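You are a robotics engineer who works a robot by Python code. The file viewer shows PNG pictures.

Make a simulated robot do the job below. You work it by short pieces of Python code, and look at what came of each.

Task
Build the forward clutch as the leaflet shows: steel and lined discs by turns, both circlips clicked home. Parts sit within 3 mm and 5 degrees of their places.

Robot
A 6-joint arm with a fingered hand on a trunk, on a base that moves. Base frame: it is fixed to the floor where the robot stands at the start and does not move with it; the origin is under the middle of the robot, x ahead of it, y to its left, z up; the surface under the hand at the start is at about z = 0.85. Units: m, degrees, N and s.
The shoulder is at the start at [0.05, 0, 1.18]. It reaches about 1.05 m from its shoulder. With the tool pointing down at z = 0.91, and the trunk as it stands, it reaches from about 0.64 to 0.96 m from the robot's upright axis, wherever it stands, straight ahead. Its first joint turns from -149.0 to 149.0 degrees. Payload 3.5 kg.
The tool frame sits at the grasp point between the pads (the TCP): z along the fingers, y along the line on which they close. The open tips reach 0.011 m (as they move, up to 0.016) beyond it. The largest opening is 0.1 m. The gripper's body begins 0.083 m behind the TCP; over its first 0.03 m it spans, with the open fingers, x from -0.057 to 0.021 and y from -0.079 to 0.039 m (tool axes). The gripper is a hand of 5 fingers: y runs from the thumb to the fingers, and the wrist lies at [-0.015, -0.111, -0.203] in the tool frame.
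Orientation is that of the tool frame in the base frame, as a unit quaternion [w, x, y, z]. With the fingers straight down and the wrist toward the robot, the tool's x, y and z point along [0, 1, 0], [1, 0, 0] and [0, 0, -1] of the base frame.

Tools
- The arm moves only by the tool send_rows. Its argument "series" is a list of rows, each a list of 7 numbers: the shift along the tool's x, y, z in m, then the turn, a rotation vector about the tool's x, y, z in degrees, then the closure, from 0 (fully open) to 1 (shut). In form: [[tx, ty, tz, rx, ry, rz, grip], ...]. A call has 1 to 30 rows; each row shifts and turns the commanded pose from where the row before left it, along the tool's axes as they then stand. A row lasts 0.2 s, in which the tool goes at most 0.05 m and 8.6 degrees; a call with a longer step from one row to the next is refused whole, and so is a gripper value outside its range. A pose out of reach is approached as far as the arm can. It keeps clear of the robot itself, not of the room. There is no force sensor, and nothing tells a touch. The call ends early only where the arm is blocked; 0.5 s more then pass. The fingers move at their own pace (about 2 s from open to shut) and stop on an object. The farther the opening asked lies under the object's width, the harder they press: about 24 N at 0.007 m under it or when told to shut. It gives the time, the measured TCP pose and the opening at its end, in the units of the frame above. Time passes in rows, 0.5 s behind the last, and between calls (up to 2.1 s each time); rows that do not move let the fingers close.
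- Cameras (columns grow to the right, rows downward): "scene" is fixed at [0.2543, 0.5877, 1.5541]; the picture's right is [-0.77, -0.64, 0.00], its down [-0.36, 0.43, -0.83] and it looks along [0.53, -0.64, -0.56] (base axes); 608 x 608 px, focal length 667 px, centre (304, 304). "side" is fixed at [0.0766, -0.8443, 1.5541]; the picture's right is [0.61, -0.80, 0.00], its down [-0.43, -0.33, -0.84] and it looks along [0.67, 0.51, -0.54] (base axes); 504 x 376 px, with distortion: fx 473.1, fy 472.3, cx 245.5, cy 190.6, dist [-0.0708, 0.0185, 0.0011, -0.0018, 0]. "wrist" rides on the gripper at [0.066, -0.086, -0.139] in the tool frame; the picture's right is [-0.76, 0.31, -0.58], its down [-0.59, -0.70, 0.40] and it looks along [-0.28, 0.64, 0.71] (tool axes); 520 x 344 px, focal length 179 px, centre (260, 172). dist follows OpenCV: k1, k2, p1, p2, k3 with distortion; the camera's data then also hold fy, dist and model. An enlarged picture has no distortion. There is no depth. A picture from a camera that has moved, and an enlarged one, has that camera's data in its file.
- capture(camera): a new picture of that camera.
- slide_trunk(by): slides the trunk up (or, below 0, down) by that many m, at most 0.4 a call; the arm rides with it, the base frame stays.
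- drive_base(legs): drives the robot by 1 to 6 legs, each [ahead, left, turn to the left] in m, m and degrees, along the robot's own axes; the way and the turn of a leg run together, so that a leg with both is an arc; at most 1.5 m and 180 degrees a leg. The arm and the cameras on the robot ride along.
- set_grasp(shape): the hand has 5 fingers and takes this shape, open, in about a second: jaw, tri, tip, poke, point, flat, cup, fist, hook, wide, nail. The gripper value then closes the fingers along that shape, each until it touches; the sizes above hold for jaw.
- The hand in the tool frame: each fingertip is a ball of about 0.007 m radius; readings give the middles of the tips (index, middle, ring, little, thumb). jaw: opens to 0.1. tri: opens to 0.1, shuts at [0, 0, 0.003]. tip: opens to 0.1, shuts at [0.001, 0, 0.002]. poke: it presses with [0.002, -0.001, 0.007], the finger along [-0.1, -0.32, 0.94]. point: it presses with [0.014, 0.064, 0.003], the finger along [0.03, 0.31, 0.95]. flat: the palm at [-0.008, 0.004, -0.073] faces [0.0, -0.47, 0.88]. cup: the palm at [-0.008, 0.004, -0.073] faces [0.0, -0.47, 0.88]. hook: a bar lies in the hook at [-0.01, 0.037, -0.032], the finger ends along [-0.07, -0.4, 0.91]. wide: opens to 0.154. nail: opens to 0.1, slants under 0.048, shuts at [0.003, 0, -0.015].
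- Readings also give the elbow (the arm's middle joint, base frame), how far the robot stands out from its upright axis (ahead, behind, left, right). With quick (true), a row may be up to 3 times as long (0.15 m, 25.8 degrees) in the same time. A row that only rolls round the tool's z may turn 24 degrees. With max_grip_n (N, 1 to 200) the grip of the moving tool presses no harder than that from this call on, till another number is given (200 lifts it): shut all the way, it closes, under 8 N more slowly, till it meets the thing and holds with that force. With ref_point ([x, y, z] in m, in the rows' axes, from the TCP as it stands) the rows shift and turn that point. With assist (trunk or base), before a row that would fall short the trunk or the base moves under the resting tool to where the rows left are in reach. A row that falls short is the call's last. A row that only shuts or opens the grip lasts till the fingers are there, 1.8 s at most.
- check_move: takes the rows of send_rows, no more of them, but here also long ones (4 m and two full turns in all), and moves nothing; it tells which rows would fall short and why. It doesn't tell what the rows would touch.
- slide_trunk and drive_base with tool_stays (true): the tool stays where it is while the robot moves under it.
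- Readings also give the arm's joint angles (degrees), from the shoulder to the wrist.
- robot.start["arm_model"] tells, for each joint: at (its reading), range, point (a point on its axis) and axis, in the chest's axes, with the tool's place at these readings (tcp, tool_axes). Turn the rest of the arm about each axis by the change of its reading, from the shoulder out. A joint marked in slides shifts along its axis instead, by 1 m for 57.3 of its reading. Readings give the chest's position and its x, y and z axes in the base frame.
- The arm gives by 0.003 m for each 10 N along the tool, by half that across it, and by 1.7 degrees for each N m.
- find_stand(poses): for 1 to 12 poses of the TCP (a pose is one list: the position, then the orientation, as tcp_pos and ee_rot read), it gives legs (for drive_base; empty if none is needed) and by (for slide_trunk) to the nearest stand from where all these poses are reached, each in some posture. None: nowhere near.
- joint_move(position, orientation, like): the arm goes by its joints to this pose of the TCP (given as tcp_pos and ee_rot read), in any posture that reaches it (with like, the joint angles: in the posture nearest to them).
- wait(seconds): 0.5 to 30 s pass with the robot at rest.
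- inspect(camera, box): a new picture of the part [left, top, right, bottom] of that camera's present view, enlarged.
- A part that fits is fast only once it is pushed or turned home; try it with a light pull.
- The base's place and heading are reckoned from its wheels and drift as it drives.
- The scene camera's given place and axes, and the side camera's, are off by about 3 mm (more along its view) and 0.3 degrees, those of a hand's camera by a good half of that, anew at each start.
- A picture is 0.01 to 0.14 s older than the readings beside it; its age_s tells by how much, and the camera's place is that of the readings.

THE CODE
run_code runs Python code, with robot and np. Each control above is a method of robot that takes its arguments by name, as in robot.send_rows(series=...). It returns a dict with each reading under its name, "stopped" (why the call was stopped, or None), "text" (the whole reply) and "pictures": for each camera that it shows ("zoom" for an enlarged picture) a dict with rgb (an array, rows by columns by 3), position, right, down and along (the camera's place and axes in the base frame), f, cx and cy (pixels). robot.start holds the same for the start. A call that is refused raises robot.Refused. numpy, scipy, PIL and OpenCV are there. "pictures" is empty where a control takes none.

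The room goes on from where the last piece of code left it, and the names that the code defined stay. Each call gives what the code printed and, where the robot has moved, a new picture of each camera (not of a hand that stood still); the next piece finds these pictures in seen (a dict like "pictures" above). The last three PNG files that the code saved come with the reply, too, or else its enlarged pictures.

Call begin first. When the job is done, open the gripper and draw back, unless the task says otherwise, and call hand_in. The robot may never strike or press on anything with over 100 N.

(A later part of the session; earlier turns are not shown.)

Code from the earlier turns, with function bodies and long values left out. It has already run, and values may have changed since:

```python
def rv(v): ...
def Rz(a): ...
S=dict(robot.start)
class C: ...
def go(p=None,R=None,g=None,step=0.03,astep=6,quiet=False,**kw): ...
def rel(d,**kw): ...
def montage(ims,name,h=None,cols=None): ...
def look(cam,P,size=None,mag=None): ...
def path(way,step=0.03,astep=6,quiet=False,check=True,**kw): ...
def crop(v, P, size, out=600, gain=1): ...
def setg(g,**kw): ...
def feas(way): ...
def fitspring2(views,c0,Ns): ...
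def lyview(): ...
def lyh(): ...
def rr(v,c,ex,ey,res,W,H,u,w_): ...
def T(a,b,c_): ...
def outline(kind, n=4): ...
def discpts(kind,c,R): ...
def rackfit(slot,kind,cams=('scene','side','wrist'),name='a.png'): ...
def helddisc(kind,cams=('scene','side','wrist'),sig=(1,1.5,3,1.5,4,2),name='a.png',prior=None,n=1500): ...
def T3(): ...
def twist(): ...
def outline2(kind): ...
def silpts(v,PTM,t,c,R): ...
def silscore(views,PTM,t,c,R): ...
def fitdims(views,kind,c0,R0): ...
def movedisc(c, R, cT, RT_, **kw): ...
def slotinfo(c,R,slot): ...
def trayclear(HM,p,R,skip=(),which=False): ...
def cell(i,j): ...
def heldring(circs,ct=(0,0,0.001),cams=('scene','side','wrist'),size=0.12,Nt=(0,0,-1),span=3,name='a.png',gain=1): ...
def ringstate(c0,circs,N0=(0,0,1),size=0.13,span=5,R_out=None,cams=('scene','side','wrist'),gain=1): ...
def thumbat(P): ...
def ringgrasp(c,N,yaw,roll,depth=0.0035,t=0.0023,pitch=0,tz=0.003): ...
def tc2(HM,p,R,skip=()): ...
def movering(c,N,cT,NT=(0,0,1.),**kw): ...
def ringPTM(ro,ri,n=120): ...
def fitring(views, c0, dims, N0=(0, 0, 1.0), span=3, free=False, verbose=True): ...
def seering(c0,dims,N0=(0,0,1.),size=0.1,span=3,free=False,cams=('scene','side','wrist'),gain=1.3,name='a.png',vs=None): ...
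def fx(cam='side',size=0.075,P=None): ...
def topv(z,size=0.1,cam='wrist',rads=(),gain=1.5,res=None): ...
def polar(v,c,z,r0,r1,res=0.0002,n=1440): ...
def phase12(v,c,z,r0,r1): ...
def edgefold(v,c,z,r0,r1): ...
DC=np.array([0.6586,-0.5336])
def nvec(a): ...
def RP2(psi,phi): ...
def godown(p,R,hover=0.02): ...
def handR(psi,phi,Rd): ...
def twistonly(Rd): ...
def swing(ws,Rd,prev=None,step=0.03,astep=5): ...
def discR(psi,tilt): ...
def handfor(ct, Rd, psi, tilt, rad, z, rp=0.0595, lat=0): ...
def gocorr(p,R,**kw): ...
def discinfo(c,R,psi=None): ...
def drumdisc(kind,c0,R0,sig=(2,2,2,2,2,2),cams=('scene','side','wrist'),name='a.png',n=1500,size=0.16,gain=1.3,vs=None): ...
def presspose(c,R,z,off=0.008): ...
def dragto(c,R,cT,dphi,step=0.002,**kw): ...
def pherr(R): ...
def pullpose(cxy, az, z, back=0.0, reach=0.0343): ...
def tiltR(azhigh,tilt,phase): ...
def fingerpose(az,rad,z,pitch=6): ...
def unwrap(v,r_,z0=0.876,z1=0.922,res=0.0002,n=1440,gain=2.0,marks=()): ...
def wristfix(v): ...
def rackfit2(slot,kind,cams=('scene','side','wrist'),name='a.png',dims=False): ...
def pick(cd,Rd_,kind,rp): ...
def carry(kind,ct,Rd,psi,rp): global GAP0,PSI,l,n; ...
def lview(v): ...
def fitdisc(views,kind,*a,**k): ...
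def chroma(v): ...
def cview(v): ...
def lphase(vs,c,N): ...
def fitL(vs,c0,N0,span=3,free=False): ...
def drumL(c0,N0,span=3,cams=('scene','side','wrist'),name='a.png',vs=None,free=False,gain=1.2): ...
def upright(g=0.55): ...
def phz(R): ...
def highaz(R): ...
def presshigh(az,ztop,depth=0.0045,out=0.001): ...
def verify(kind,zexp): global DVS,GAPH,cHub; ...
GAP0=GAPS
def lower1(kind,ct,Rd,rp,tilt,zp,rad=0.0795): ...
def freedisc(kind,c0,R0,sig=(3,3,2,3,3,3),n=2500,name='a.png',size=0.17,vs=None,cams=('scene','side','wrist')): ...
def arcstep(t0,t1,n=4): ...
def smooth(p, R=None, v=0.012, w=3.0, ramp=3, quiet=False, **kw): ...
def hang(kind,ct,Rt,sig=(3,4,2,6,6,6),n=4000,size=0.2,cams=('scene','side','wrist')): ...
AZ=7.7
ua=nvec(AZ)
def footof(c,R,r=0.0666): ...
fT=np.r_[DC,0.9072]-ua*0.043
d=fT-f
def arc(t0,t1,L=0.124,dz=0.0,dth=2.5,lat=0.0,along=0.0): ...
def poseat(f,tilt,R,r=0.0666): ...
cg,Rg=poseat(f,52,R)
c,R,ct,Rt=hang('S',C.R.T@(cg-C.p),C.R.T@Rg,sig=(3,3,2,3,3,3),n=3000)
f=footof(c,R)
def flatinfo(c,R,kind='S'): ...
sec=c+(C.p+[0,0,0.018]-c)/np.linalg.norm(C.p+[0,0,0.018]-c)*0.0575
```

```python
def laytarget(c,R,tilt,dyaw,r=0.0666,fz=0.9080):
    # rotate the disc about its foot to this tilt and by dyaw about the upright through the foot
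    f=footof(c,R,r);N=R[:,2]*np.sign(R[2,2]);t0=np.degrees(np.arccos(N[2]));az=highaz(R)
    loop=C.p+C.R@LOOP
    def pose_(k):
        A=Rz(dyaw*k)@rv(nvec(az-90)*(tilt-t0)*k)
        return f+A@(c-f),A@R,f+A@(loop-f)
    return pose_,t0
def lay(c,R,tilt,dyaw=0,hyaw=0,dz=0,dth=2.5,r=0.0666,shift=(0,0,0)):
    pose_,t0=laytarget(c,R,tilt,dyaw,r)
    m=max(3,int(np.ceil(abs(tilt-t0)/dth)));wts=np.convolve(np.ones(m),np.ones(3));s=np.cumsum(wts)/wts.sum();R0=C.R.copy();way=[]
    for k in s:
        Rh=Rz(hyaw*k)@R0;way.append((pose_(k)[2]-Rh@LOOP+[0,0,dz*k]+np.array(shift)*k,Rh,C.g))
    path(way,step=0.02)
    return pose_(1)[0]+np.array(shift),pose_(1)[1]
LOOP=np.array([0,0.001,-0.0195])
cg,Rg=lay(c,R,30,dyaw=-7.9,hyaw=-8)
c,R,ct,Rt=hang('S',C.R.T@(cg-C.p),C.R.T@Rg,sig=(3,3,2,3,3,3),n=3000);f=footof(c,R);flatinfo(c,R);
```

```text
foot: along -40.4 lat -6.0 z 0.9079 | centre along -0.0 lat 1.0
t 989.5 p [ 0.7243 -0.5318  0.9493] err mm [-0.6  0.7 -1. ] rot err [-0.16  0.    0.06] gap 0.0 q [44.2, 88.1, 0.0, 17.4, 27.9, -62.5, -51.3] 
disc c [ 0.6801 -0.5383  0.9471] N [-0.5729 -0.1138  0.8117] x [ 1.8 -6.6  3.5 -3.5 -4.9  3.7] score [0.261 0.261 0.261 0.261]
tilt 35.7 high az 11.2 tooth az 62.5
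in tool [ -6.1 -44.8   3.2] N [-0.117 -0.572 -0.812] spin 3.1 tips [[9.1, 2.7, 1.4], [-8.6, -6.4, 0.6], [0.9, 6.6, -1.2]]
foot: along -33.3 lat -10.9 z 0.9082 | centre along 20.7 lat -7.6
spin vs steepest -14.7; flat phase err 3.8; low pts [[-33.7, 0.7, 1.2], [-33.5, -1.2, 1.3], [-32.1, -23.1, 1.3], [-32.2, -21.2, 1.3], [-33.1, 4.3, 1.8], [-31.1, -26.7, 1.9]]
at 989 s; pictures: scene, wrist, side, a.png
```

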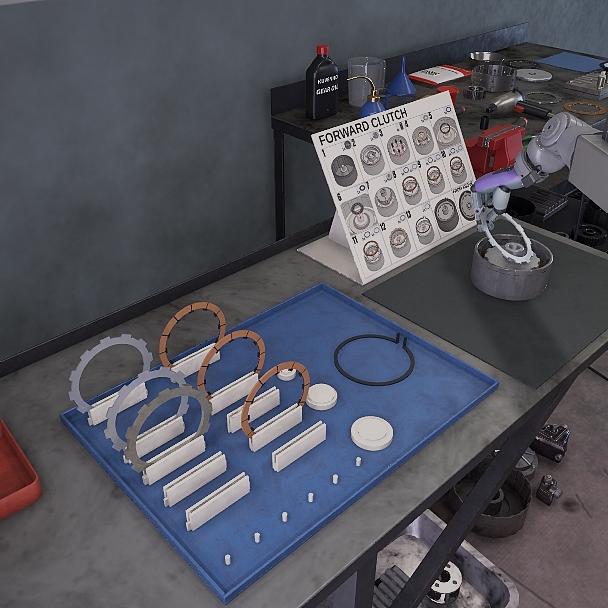

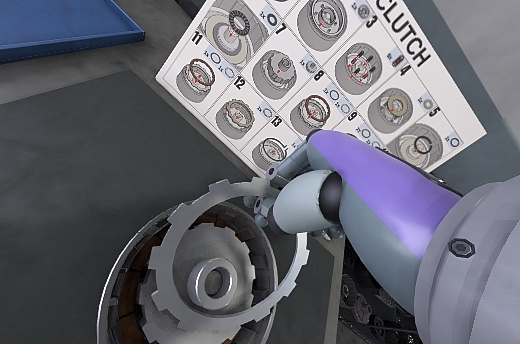

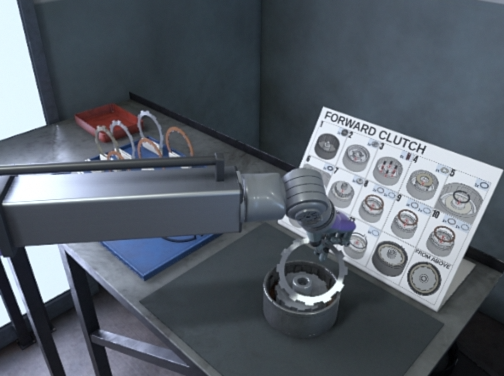

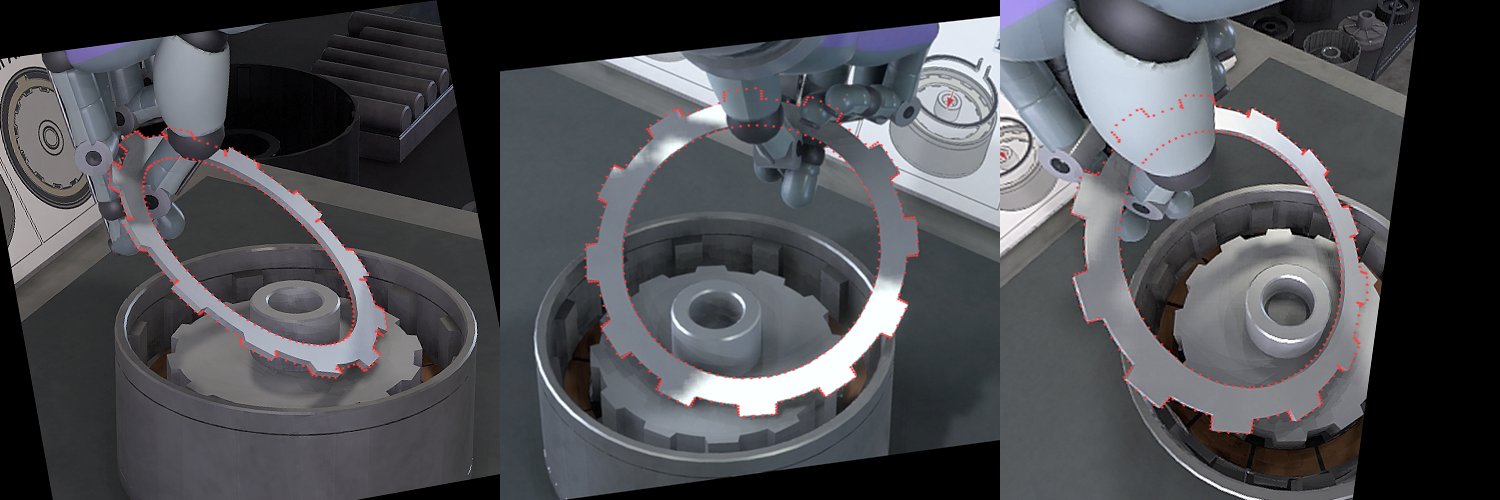

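```python
la=nvec(AZ+90)
smooth(C.p-ua*0.009+la*0.009+[0,0,0.0],v=0.002)
c,R,ct,Rt=hang('S',ct,Rt,sig=(4,3,2,3,3,4),n=3000);f=footof(c,R);flatinfo(c,R);
```

```text
t 992.0 p [ 0.713  -0.5247  0.9491] err mm [-1.8  0.1 -1.2] rot err [-0.16  0.    0.06] gap 0.0 q [44.3, 88.1, 0.0, 16.6, 28.0, -62.6, -51.5] 
disc c [ 0.6711 -0.5343  0.9481] N [-0.5815 -0.0927  0.8083] x [-2.1 -3.4  0.6 -1.2  0.8  3.2] score [0.263 0.263 0.263 0.263]
tilt 36.1 high az 9.1 tooth az 65.0
in tool [ -9.8 -43.6   2.2] N [-0.096 -0.581 -0.808] spin 5.8 tips [[9.1, 2.7, 1.4], [-9.4, -7.6, 0.8], [0.7, 8.9, -1.8]]
foot: along -41.5 lat -3.7 z 0.9088 | centre along 12.3 lat -2.4
spin vs steepest -9.9; flat phase err 6.5; low pts [[-41.9, 2.3, 1.4], [-41.7, 0.4, 1.6], [-41.5, 6.0, 1.8], [-41.1, 9.7, 2.2], [-40.8, 0.2, 2.3], [-40.7, 13.3, 2.6]]
at 992 s; pictures: scene, wrist, side, a.png
```

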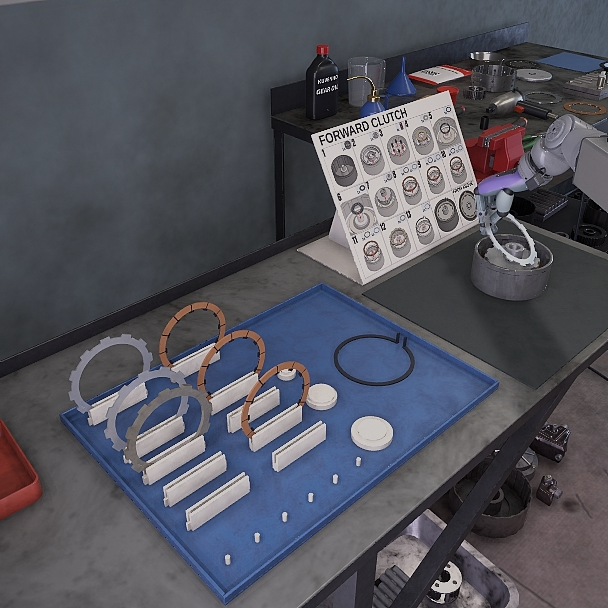

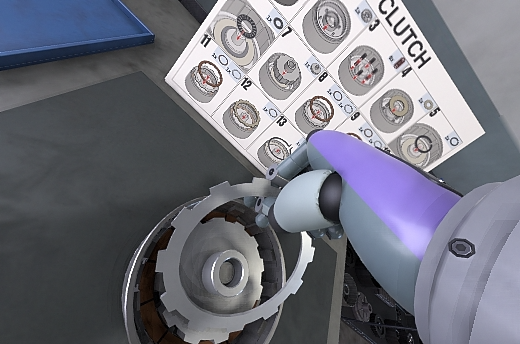

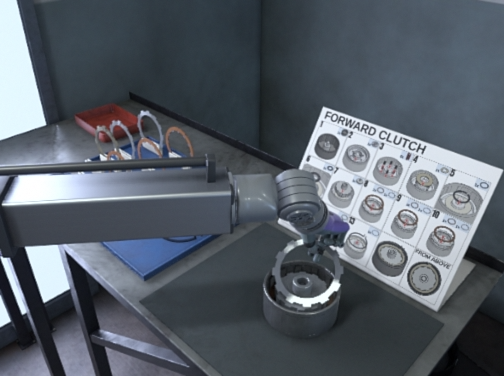

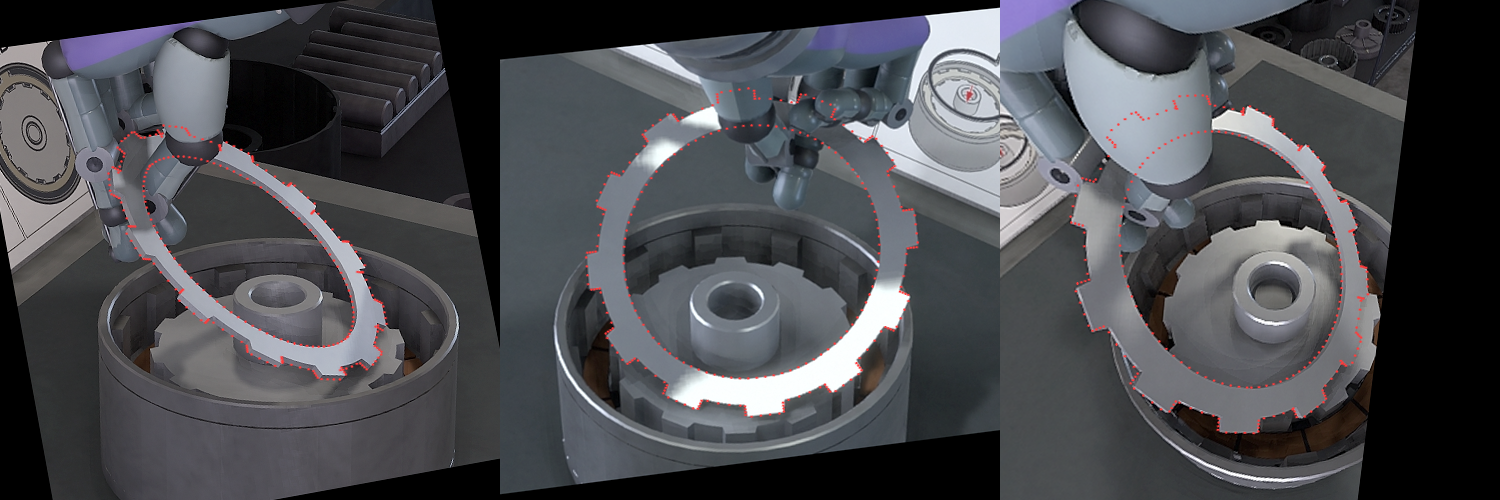

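```python
LOOP=np.array([0,0.003,-0.032])
cg,Rg=lay(c,R,29.5,dyaw=-3,hyaw=0)
print(np.array(S['fingertips'])[[0,1,4]]*1000)
print(setg(1.0,max_grip_n=8)[[0,1,4]]*1000)
print(np.array(robot.wait(seconds=1.5)['fingertips'])[[0,1,4]]*1000)
c,R,ct,Rt=hang('S',C.R.T@(cg-C.p),C.R.T@Rg,sig=(3,3,4,5,4,4),n=4000);f=footof(c,R);flatinfo(c,R);
```

```text
foot: along -41.5 lat -3.7 z 0.9088 | centre along 12.3 lat -2.4
t 993.5 p [ 0.7227 -0.5279  0.9385] err mm [-0.6  1.3  0.3] rot err [-0.08  0.08  0.06] gap 0.0 q [44.1, 87.2, 0.0, 17.2, 28.1, -61.7, -51.7] 
[[  6.8   2.9   0.8]
 [-10.3  -9.   -2. ]
 [ -0.9   9.8  -0.8]]
[[  9.2   3.6   1.3]
 [-10.   -7.8  -0.4]
 [ -0.5  10.6  -2.8]]
[[  9.6   5.5   0.4]
 [-10.1  -6.2  -1.3]
 [ -0.1   9.1  -2. ]]
disc c [ 0.6761 -0.5361  0.9413] N [-0.4849 -0.1064  0.8681] x [ 0.6  0.2 -0.6  2.  -2.6  0.2] score [0.261 0.261 0.261 0.261]
tilt 29.8 high az 12.4 tooth az 61.3
in tool [ -7.1 -47.2  -3.1] N [-0.109 -0.484 -0.868] spin 6.9 tips [[9.2, 3.6, 1.3], [-10.0, -7.8, -0.4], [-0.5, 10.6, -2.8]]
foot: along -40.6 lat -9.5 z 0.9082 | centre along 17.0 lat -4.8
spin vs steepest 14.9; flat phase err 4.5; low pts [[-39.3, -21.2, 1.2], [-41.2, 2.6, 1.3], [-39.4, -19.3, 1.3], [-41.0, 0.7, 1.3], [-38.2, -24.7, 1.7], [-40.7, 6.3, 1.7]]
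at 996 s; pictures: scene, wrist, side, a.png
```

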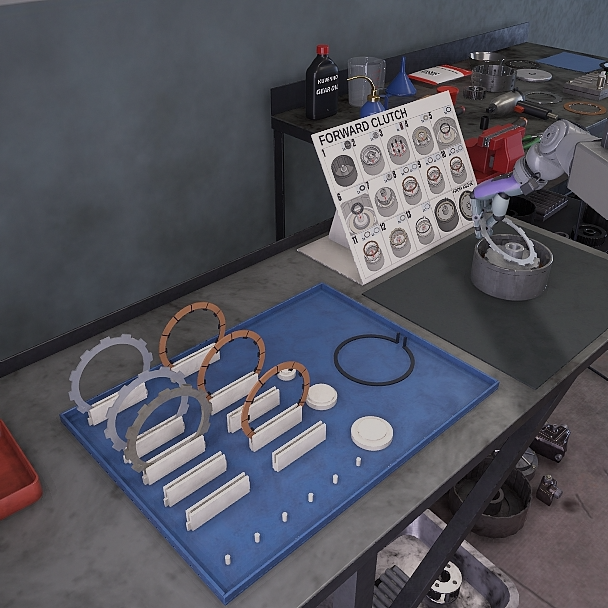

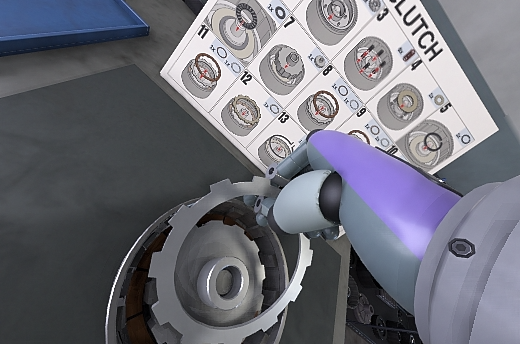

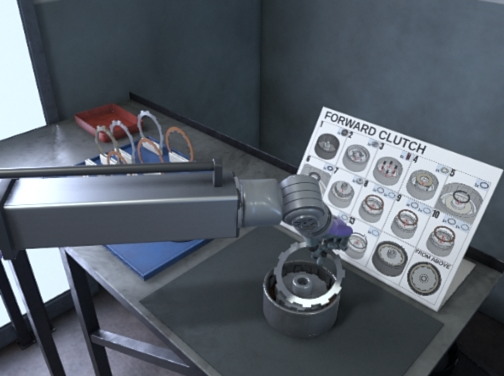

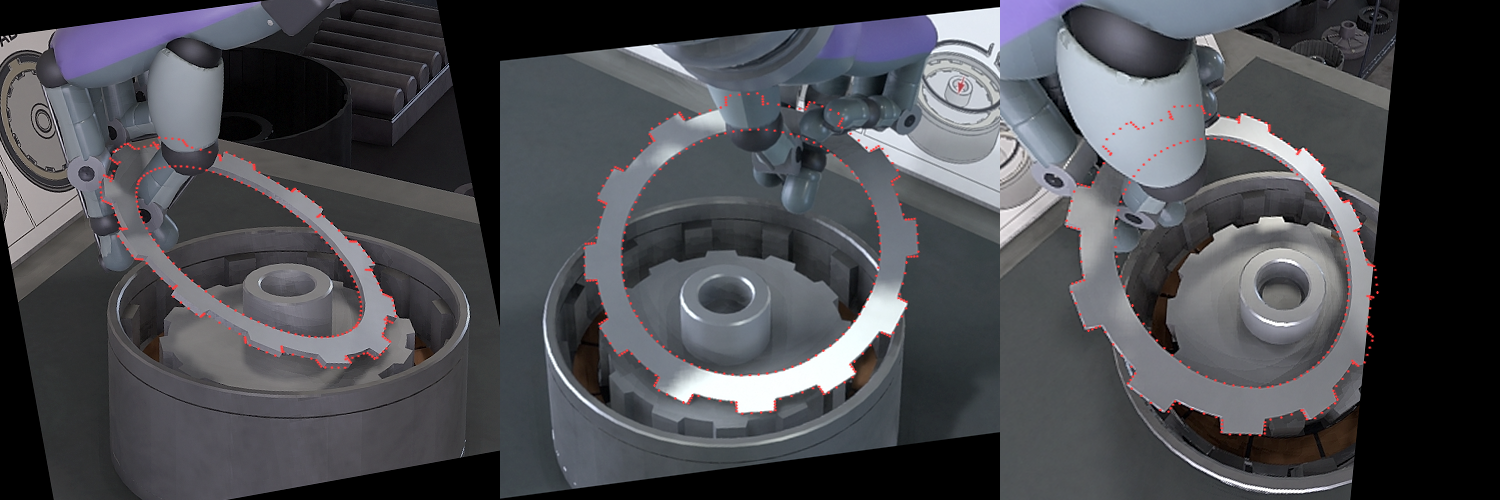

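```python
A=Rz(-5.5)
smooth(c+A@(C.p-c)+la*0.0055,A@C.R,v=0.002,w=1.0)
c,R,ct,Rt=hang('S',ct,Rt,sig=(3,3,2,3,3,3),n=3000);f=footof(c,R);flatinfo(c,R);
```

```text
t 997.6 p [ 0.7215 -0.5279  0.9371] err mm [-1.5  0.4 -1.1] rot err [ 0.49 -0.02  0.12] gap 0.0 q [43.6, 87.2, 0.0, 16.8, 25.7, -59.4, -45.5] 
disc c [ 0.675  -0.5353  0.9414] N [-0.4915  0.0433  0.8698] x [-3.8 -2.8  0.5 -3.6  5.   4.9] score [0.259 0.259 0.259 0.258]
tilt 29.6 high az -5.0 tooth az 58.3
in tool [-11.8 -47.   -3.2] N [-0.007 -0.493 -0.87 ] spin 14.2 tips [[9.0, 3.8, 1.8], [-9.3, -6.9, 0.0], [-0.1, 9.1, -2.0]]
foot: along -40.5 lat 8.9 z 0.9085 | centre along 16.1 lat -3.9
spin vs steepest -0.0; flat phase err 2.2; low pts [[-42.0, 3.6, 1.1], [-41.2, 7.2, 1.1], [-40.4, 10.8, 1.1], [-39.5, 14.5, 1.1], [-41.9, 1.6, 1.4], [-38.6, 16.2, 1.4]]
at 998 s; pictures: scene, wrist, side, a.png
```

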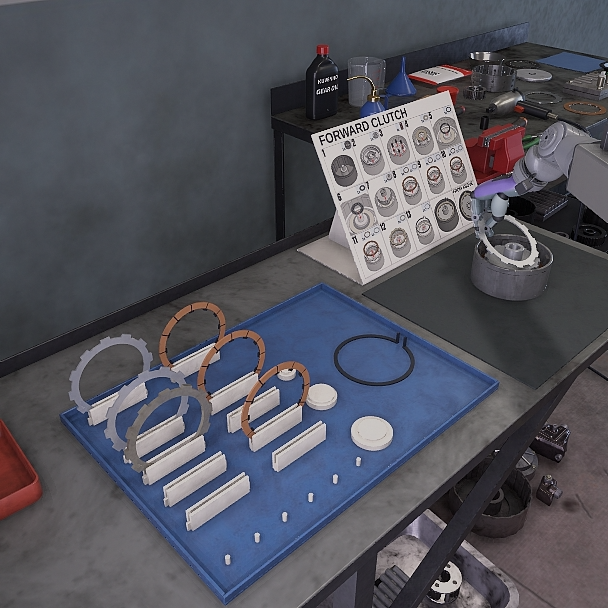

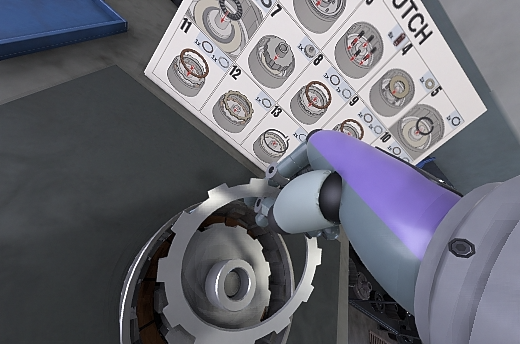

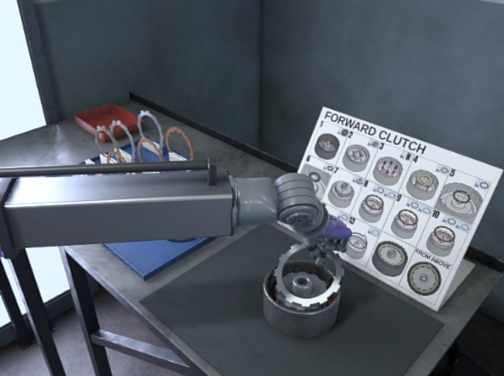

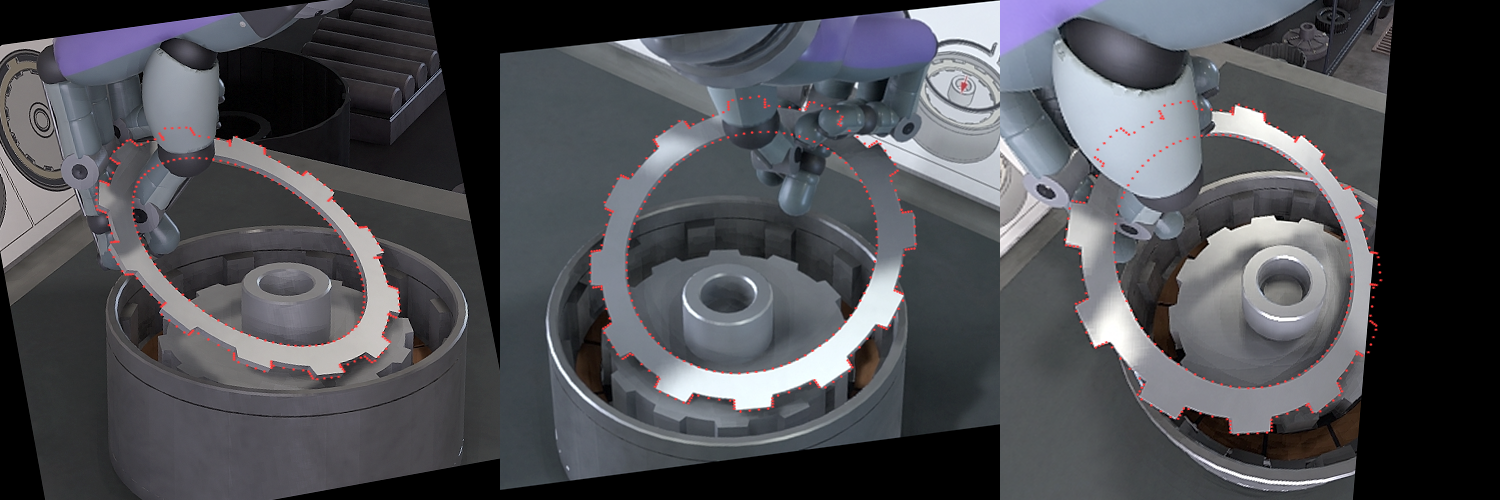

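```python
p0=C.p.copy()
path([(p0+ua*0.0015*k+la*0.0008*k-[0,0,0.0006*k],C.R,0.96) for k in (1,2,3,4)],step=0.02)
print(np.array(S['fingertips'])[[0,1,4]]*1000)
cg,Rg=poseat(f,20,R)
c,R,ct,Rt=hang('S',C.R.T@(cg-C.p),C.R.T@Rg,sig=(4,4,4,5,5,5),n=5000);f=footof(c,R);flatinfo(c,R);
```

```text
t 998.9 p [ 0.7273 -0.5247  0.9355] err mm [-1.2 -0.4 -0.3] rot err [ 0.49 -0.02  0.12] gap 0.0 q [43.1, 87.1, 0.0, 16.9, 25.5, -59.0, -45.0] 
[[ 9.2  3.8  1.5]
 [-9.9 -6.6 -3.1]
 [ 0.4  6.2 -4.8]]
disc c [ 0.6788 -0.5314  0.9384] N [-0.4435 -0.0175  0.8961] x [ 4.3  1.   7.1 -3.9 -6.2 -0.2] score [0.247 0.247 0.247 0.247]
tilt 26.4 high az 2.3 tooth az 58.3
in tool [-12.  -48.8  -2.6] N [-0.062 -0.44  -0.896] spin 12.9 tips [[9.2, 3.8, 1.5], [-9.9, -6.6, -3.1], [0.4, 6.2, -4.8]]
foot: along -39.1 lat 5.2 z 0.9088 | centre along 20.3 lat -0.5
spin vs steepest -7.0; flat phase err 2.6; low pts [[-39.4, 7.8, 1.4], [-39.3, 5.8, 1.5], [-38.6, 11.4, 1.6], [-37.9, 15.1, 1.8], [-37.1, 18.7, 2.0], [-38.2, 5.6, 2.0]]
at 999 s; pictures: scene, wrist, side, a.png
```

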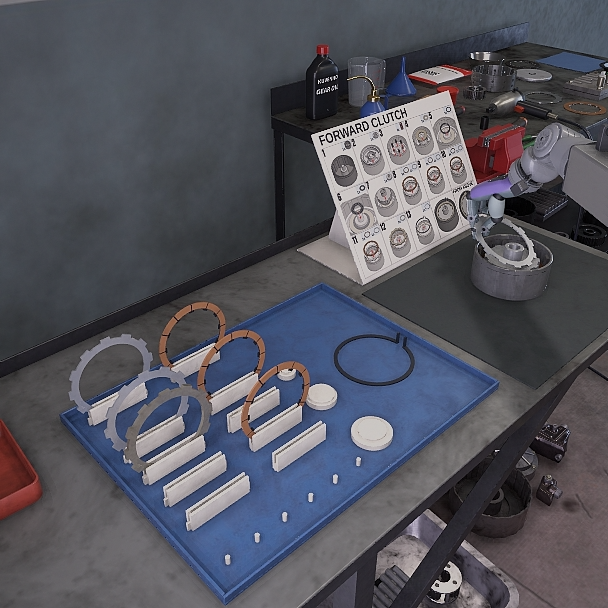

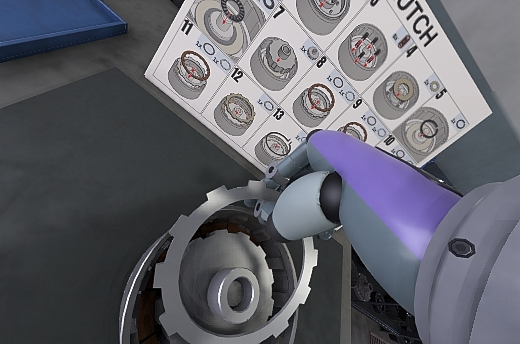

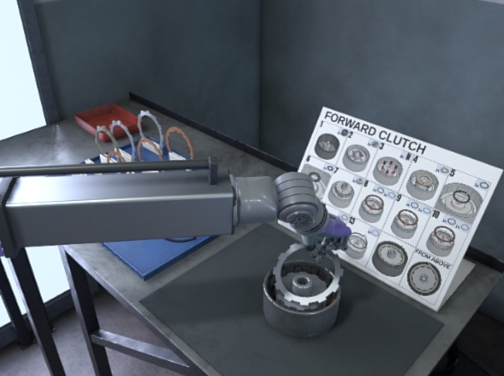

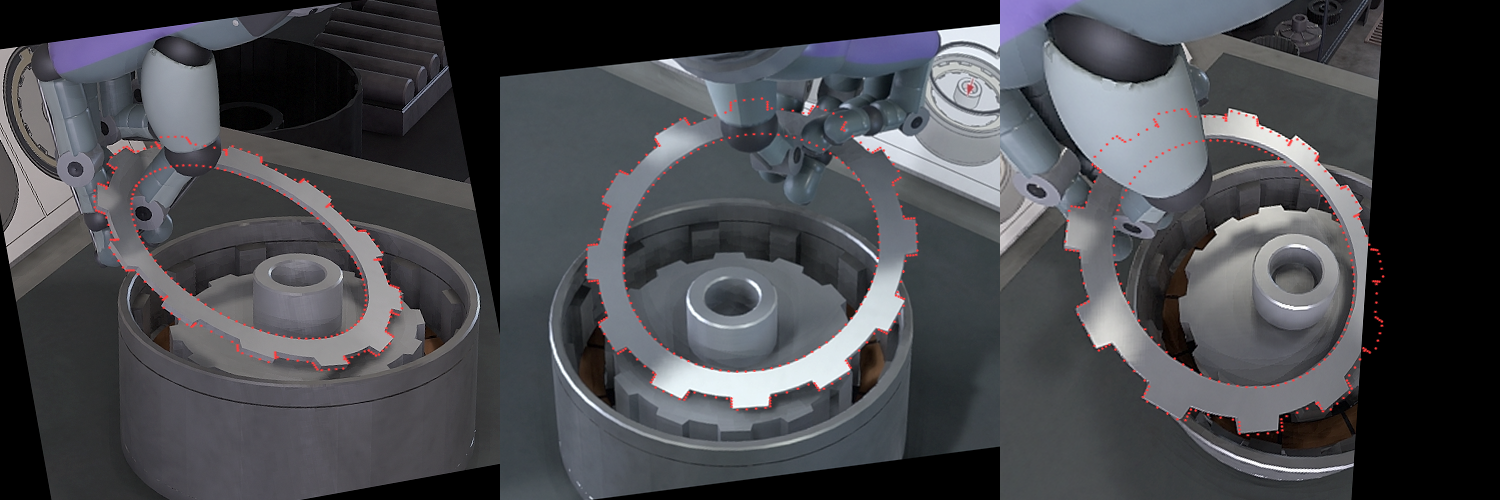

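```python
for g in (0.92,0.88,0.84):
    t=setg(g);t=np.array(robot.wait(seconds=0.5)['fingertips']);print(g,(t[[0,1,4]]*1000).round(1).tolist())
    if t[4,1]<-0.004: break
cg,Rg=poseat(f,16,R)
c,R,ct,Rt=hang('S',C.R.T@(cg-C.p),C.R.T@Rg,sig=(4,4,4,5,5,5),n=6000);f=footof(c,R);flatinfo(c,R);
```

```text
0.92 [[7.9, 5.7, 1.1], [-9.9, -3.5, -3.5], [-0.2, 5.9, -4.5]]
0.88 [[9.4, 12.4, 4.4], [-8.6, 13.8, 3.7], [0.2, -14.4, 2.8]]
disc c [ 0.6682 -0.5307  0.9192] N [-0.1877 -0.0092  0.9822] x [-9.1 13.9 -3.6  4.4  3.2 -0.7] score [0.206 0.124 0.123 0.121]
tilt 10.8 high az 2.8 tooth az 55.1
in tool [-12.4 -59.4  16.6] N [-0.028 -0.186 -0.982] spin -7.6 tips [[9.4, 12.4, 4.4], [-8.9, 15.7, 4.0], [-0.1, -15.1, 2.8]]
foot: along -55.3 lat 7.2 z 0.9067 | centre along 9.9 lat 1.6
spin vs steepest -8.2; flat phase err 1.9; low pts [[-55.5, 11.2, -0.6], [-55.3, 9.3, -0.6], [-54.6, 14.8, -0.5], [-53.8, 18.5, -0.4], [-54.2, 9.0, -0.4], [-53.0, 22.1, -0.3]]
at 1002 s; pictures: scene, wrist, side, a.png
```

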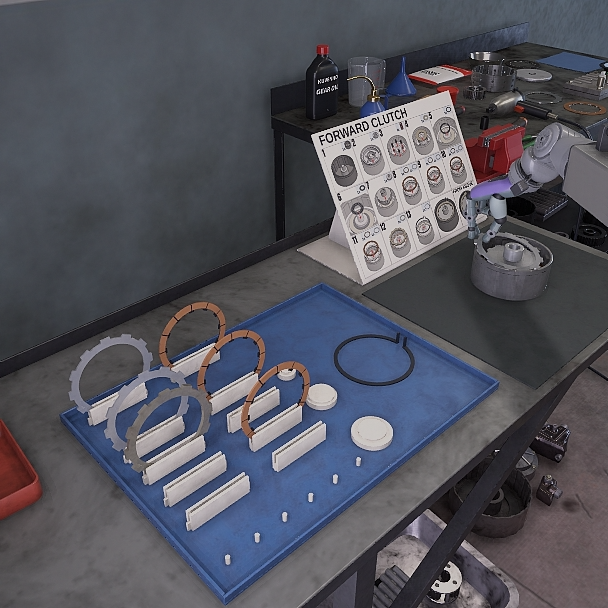

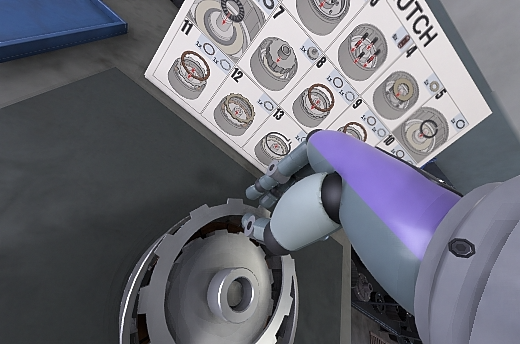

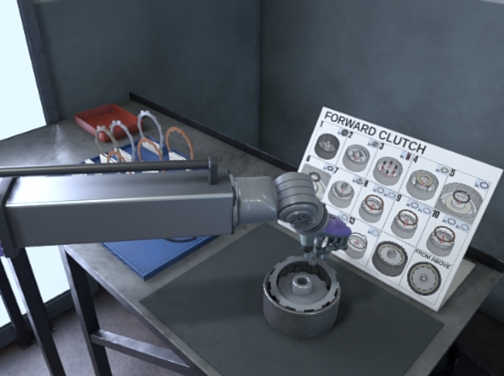

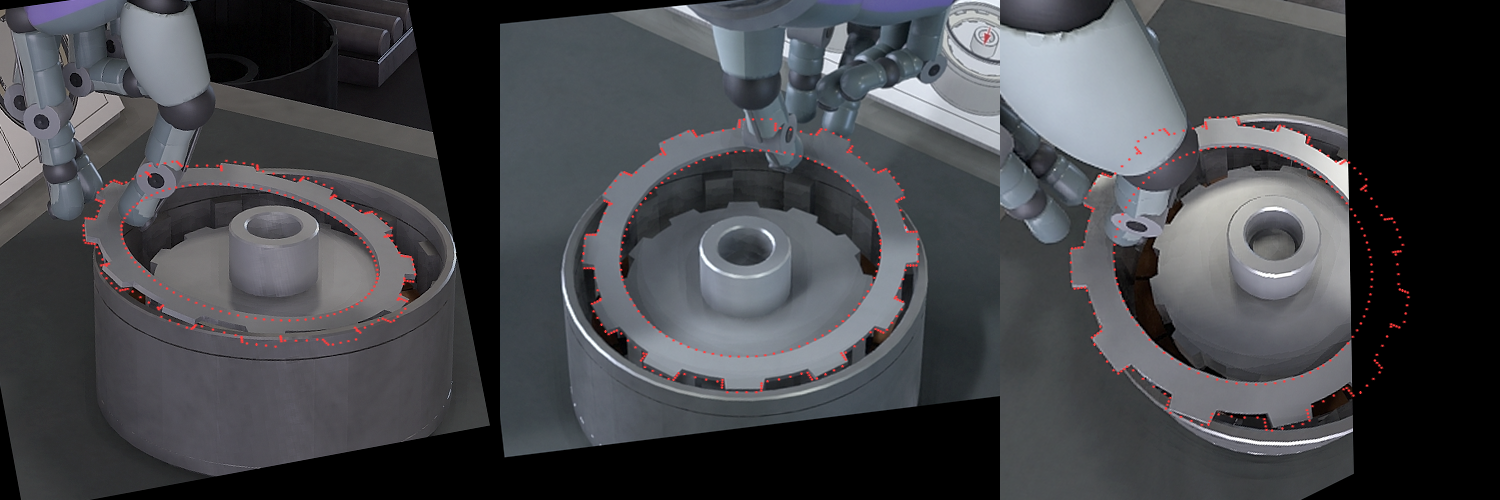

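```python
rel([0,0,0.965-C.p[2]],step=0.006,quiet=True)
PSI=7.7;n=nvec(PSI);l=nvec(PSI+90)
def pullpose2(cxy,az,z,back=0.0,reach=0.0343):
    Rh=RP2(az-90+8.5,0)
    mid=np.r_[cxy[:2],z]-nvec(az)*(reach-back)
    return mid-Rh@np.array([-0.0045,-0.0005,0.0033]),Rh
p,Rh=pullpose2(c,phz(R)-15 if abs(phz(R)-PSI)>7.5 and phz(R)>PSI else phz(R)+15,0.916,back=0.005)
print(phz(R),p,np.degrees(np.arctan2(Rh[1,1],Rh[0,1])))
go(np.r_[p[:2],0.965],Rh,g=0.55,step=0.02,astep=7)
print((setg(0.55,max_grip_n=200)[[0,1,4]]*1000).round(1).tolist())
c,R=drumdisc('S',c,R,sig=(1,1,1,1,1,1))
```

```text
-4.868898850903211 [ 0.6437 -0.5349  0.9193] -71.36889885090321
t 1006.4 p [ 0.6417 -0.5348  0.9651] err mm [-2.   0.1  0.1] rot err [ 0.21  0.15 -0.1 ] gap 0.0441 q [38.7, 89.1, 0.0, 12.3, -22.2, -58.8, 39.1] 
[[9.2, 29.8, 3.7], [-9.0, 30.3, 4.6], [0.2, -30.0, 2.6]]
disc c [ 0.6678 -0.531   0.9196] N [-0.1783 -0.0321  0.9835] x [-0.4  0.   0.5  1.3 -0.8  0.8] score [0.264 0.264 0.264 0.264]
disc: d 9.5 lat 1.4 z 0.9196 tilt(near up) 10.4 roll 0.5 phase err 3.3 (az 56.0)
at 1007 s; pictures: scene, wrist, side, a.png
```

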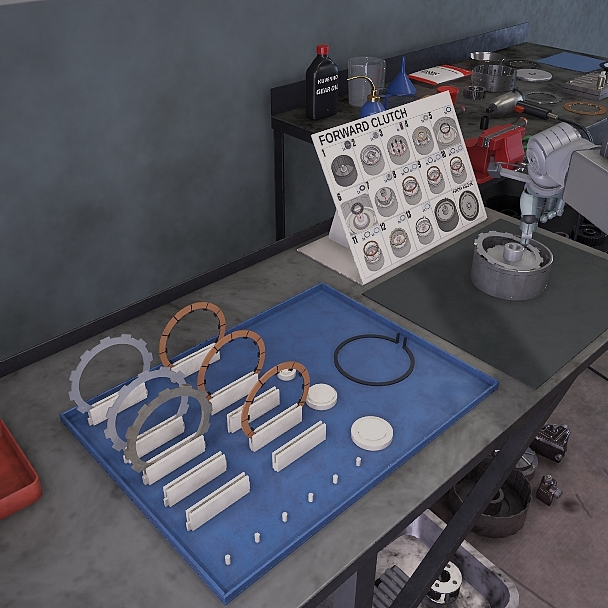

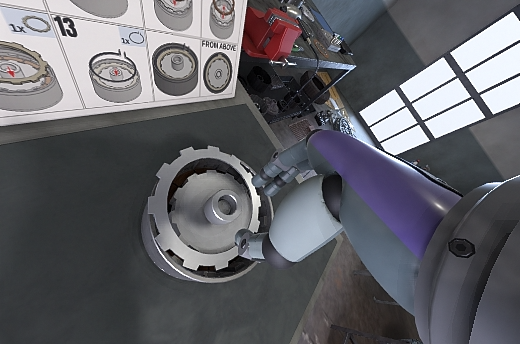

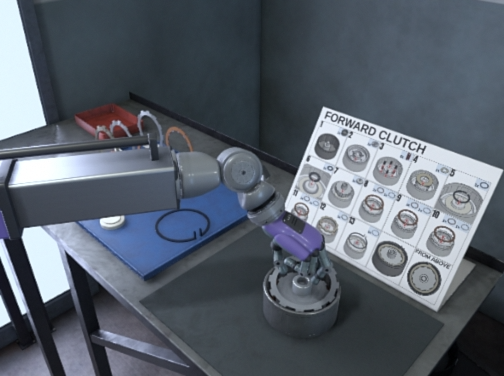

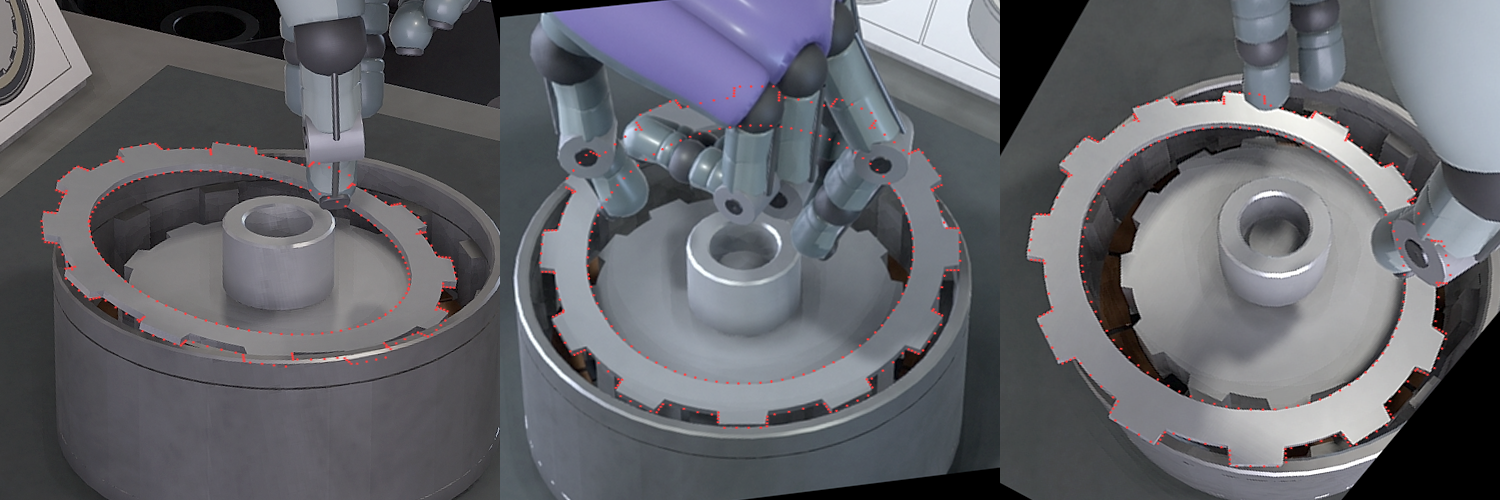

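```python
azd=PSI+pherr(R)
p,Rh=pullpose2(c,azd,0.9163,back=0.005)
go(p+[0,0,0.012],Rh,step=0.01,quiet=True);gocorr(p+[0,0,0.003],Rh,step=0.005,quiet=True);gocorr(p,Rh,step=0.002,quiet=True)
p,Rh=pullpose2(c,azd,0.9163,back=0.0);gocorr(p,Rh,step=0.0015,quiet=True)
p,Rh=pullpose2(DC+n[:2]*0.003,PSI-0.5,0.9163);gocorr(p,Rh,step=0.001,astep=0.6)
c,R=drumdisc('S',np.r_[DC+n[:2]*0.0045,c[2]-0.002],Rz(-2.5)@R,sig=(2,2,3,3,3,2),n=3000)
```

```text
t 1012.4 p [ 0.6322 -0.536   0.919 ] err mm [-0.8  1.2 -0.1] rot err [ 0.38 -0.15 -0.17] gap 0.0443 q [38.9, 85.4, 0.0, 12.2, -24.4, -56.6, 43.7] 
disc c [ 0.6616 -0.5318  0.917 ] N [-0.1473 -0.0611  0.9872] x [-0.   2.  -0.3  2.9 -0.6  0.3] score [0.229 0.229 0.229 0.229]
disc: d 3.2 lat 1.4 z 0.9170 tilt(near up) 8.9 roll 2.3 phase err 1.1 (az 53.8)
at 1012 s; pictures: scene, wrist, side, a.png
```

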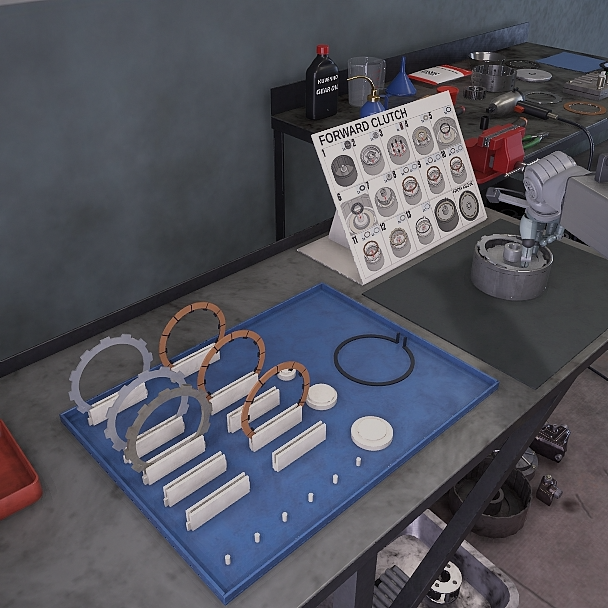

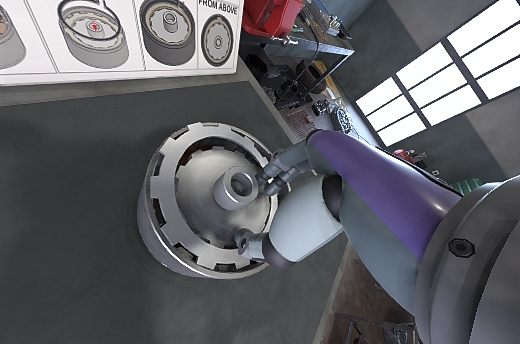

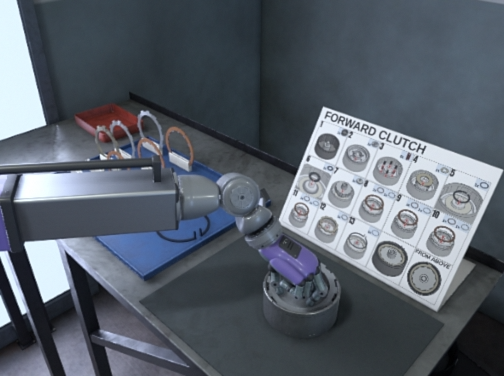

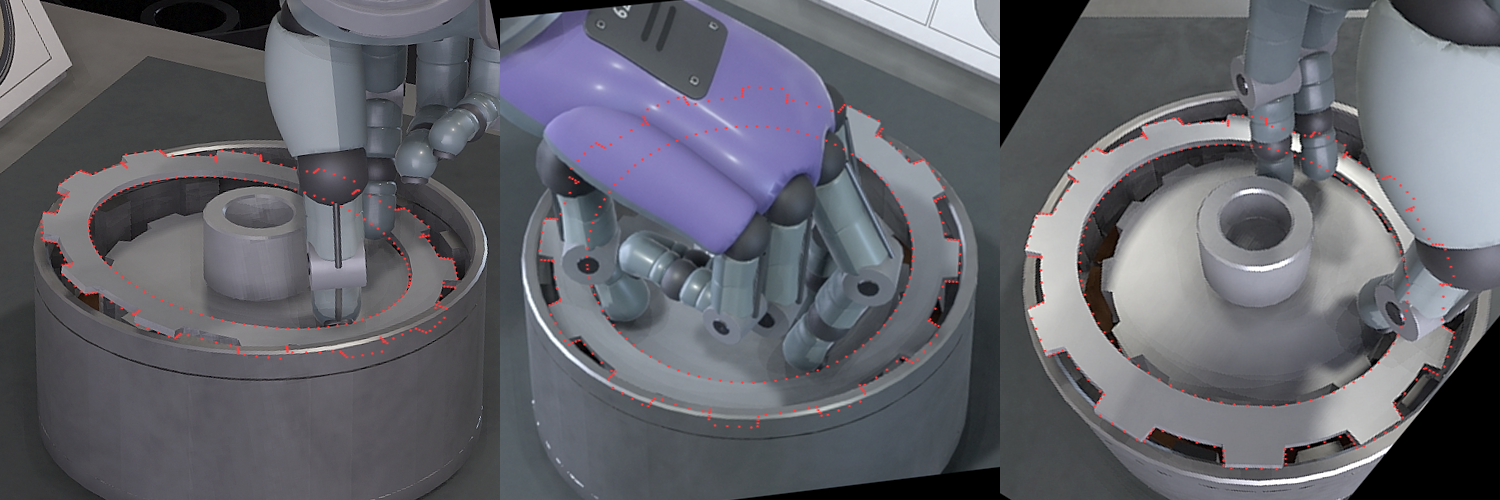

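```python
p0=C.p.copy()
go(p0-n*0.0036-l*0.0013,step=0.0007)
robot.wait(seconds=0.5)
rel(n*0.004+[0,0,0.002],step=0.002,quiet=True)
rel([0,0,0.04],step=0.008,quiet=True)
vs=[look(k_,np.r_[DC,0.905],0.16) for k_ in ('scene','side','wrist')]
montage([crop(v,np.r_[DC,0.905],0.16,500,1.4) for v in vs],'b.png')
```

```text
t 1013.8 p [ 0.6273 -0.5371  0.9199] err mm [-2.4  1.9  0.8] rot err [ 0.38 -0.15 -0.17] gap 0.0447 q [39.2, 85.4, 0.0, 12.1, -24.3, -56.6, 43.4]
at 1017 s; pictures: scene, wrist, side, b.png
```

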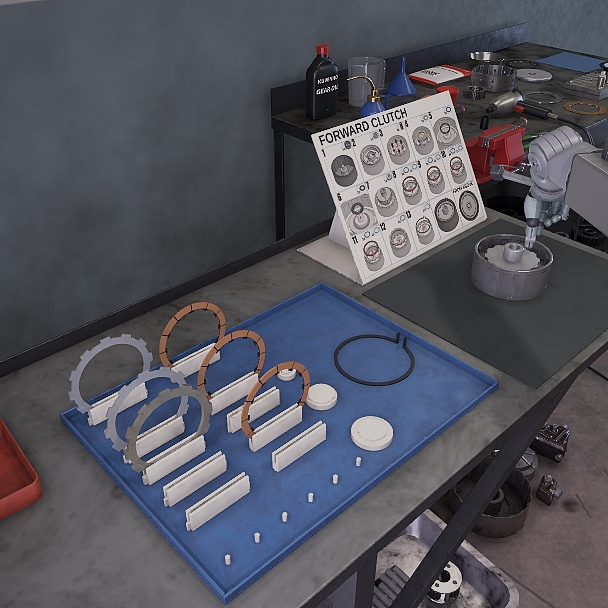

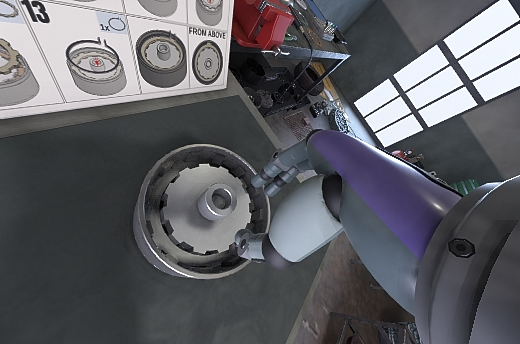

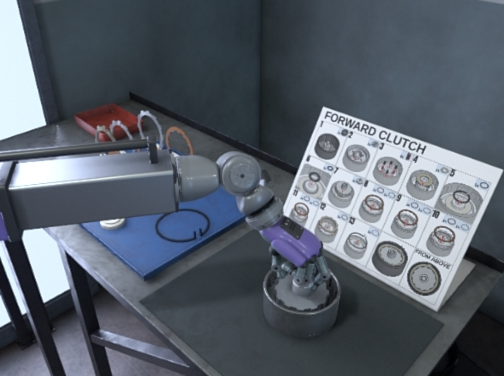

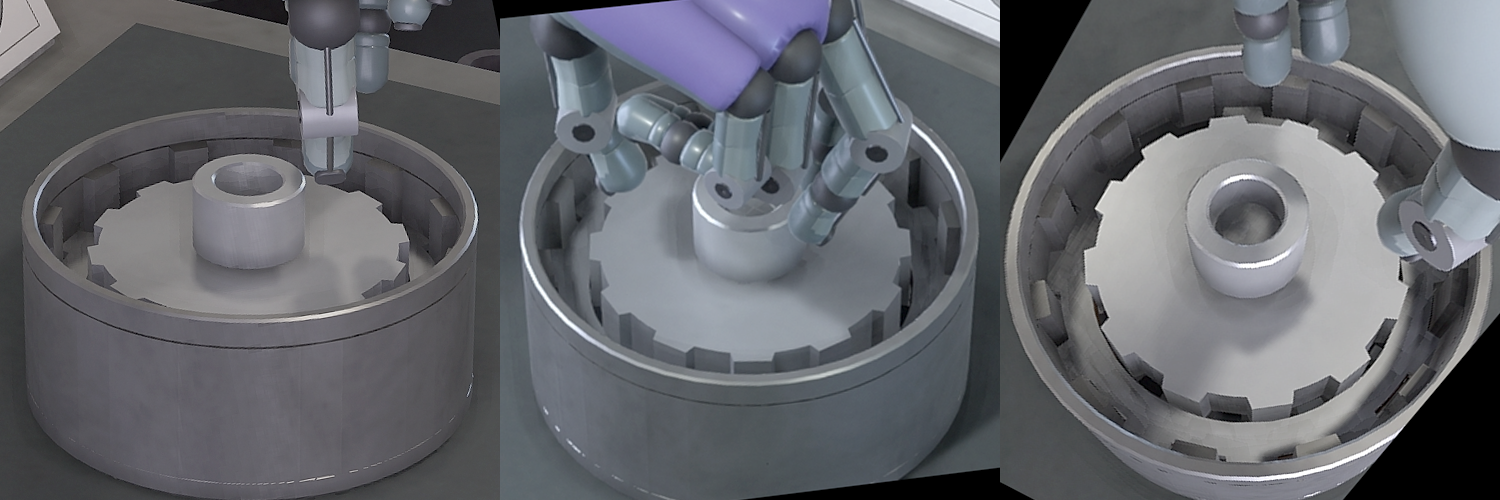

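```python
c,R=verify('S',0.8905)
```

```text
locate n 8 res 0.18 tool-cmd mm [-2.19  0.11 -0.22] deg [0.24 0.07 0.1 ]
fit c [ 0.6591 -0.5337  0.9306] N [-0.0005  0.0043  1.    ] tilt deg 0.25 score [0.243 0.243 0.243 0.243 0.243]
fit c [ 0.6587 -0.5336  0.9202] N [0. 0. 1.] tilt deg 0.0 score [0.263 0.263 0.263 0.263 0.263]
hub phase -1.146352932487016 0.27216360624031294
disc c [ 0.6591 -0.5342  0.8944] N [0.0004 0.0703 0.9975] x [-0.6  0.5  3.9  4.2  0.5 -0.3] score [0.153 0.151 0.151 0.151]
disc: d 0.5 lat -0.7 z 0.8944 tilt(near up) -0.6 roll -4.0 phase err -0.3 (az 172.4)
wrist fix [ 0.19 -0.16  0.91]
at 1019 s; pictures: scene, wrist, side, a.png, b.png
```

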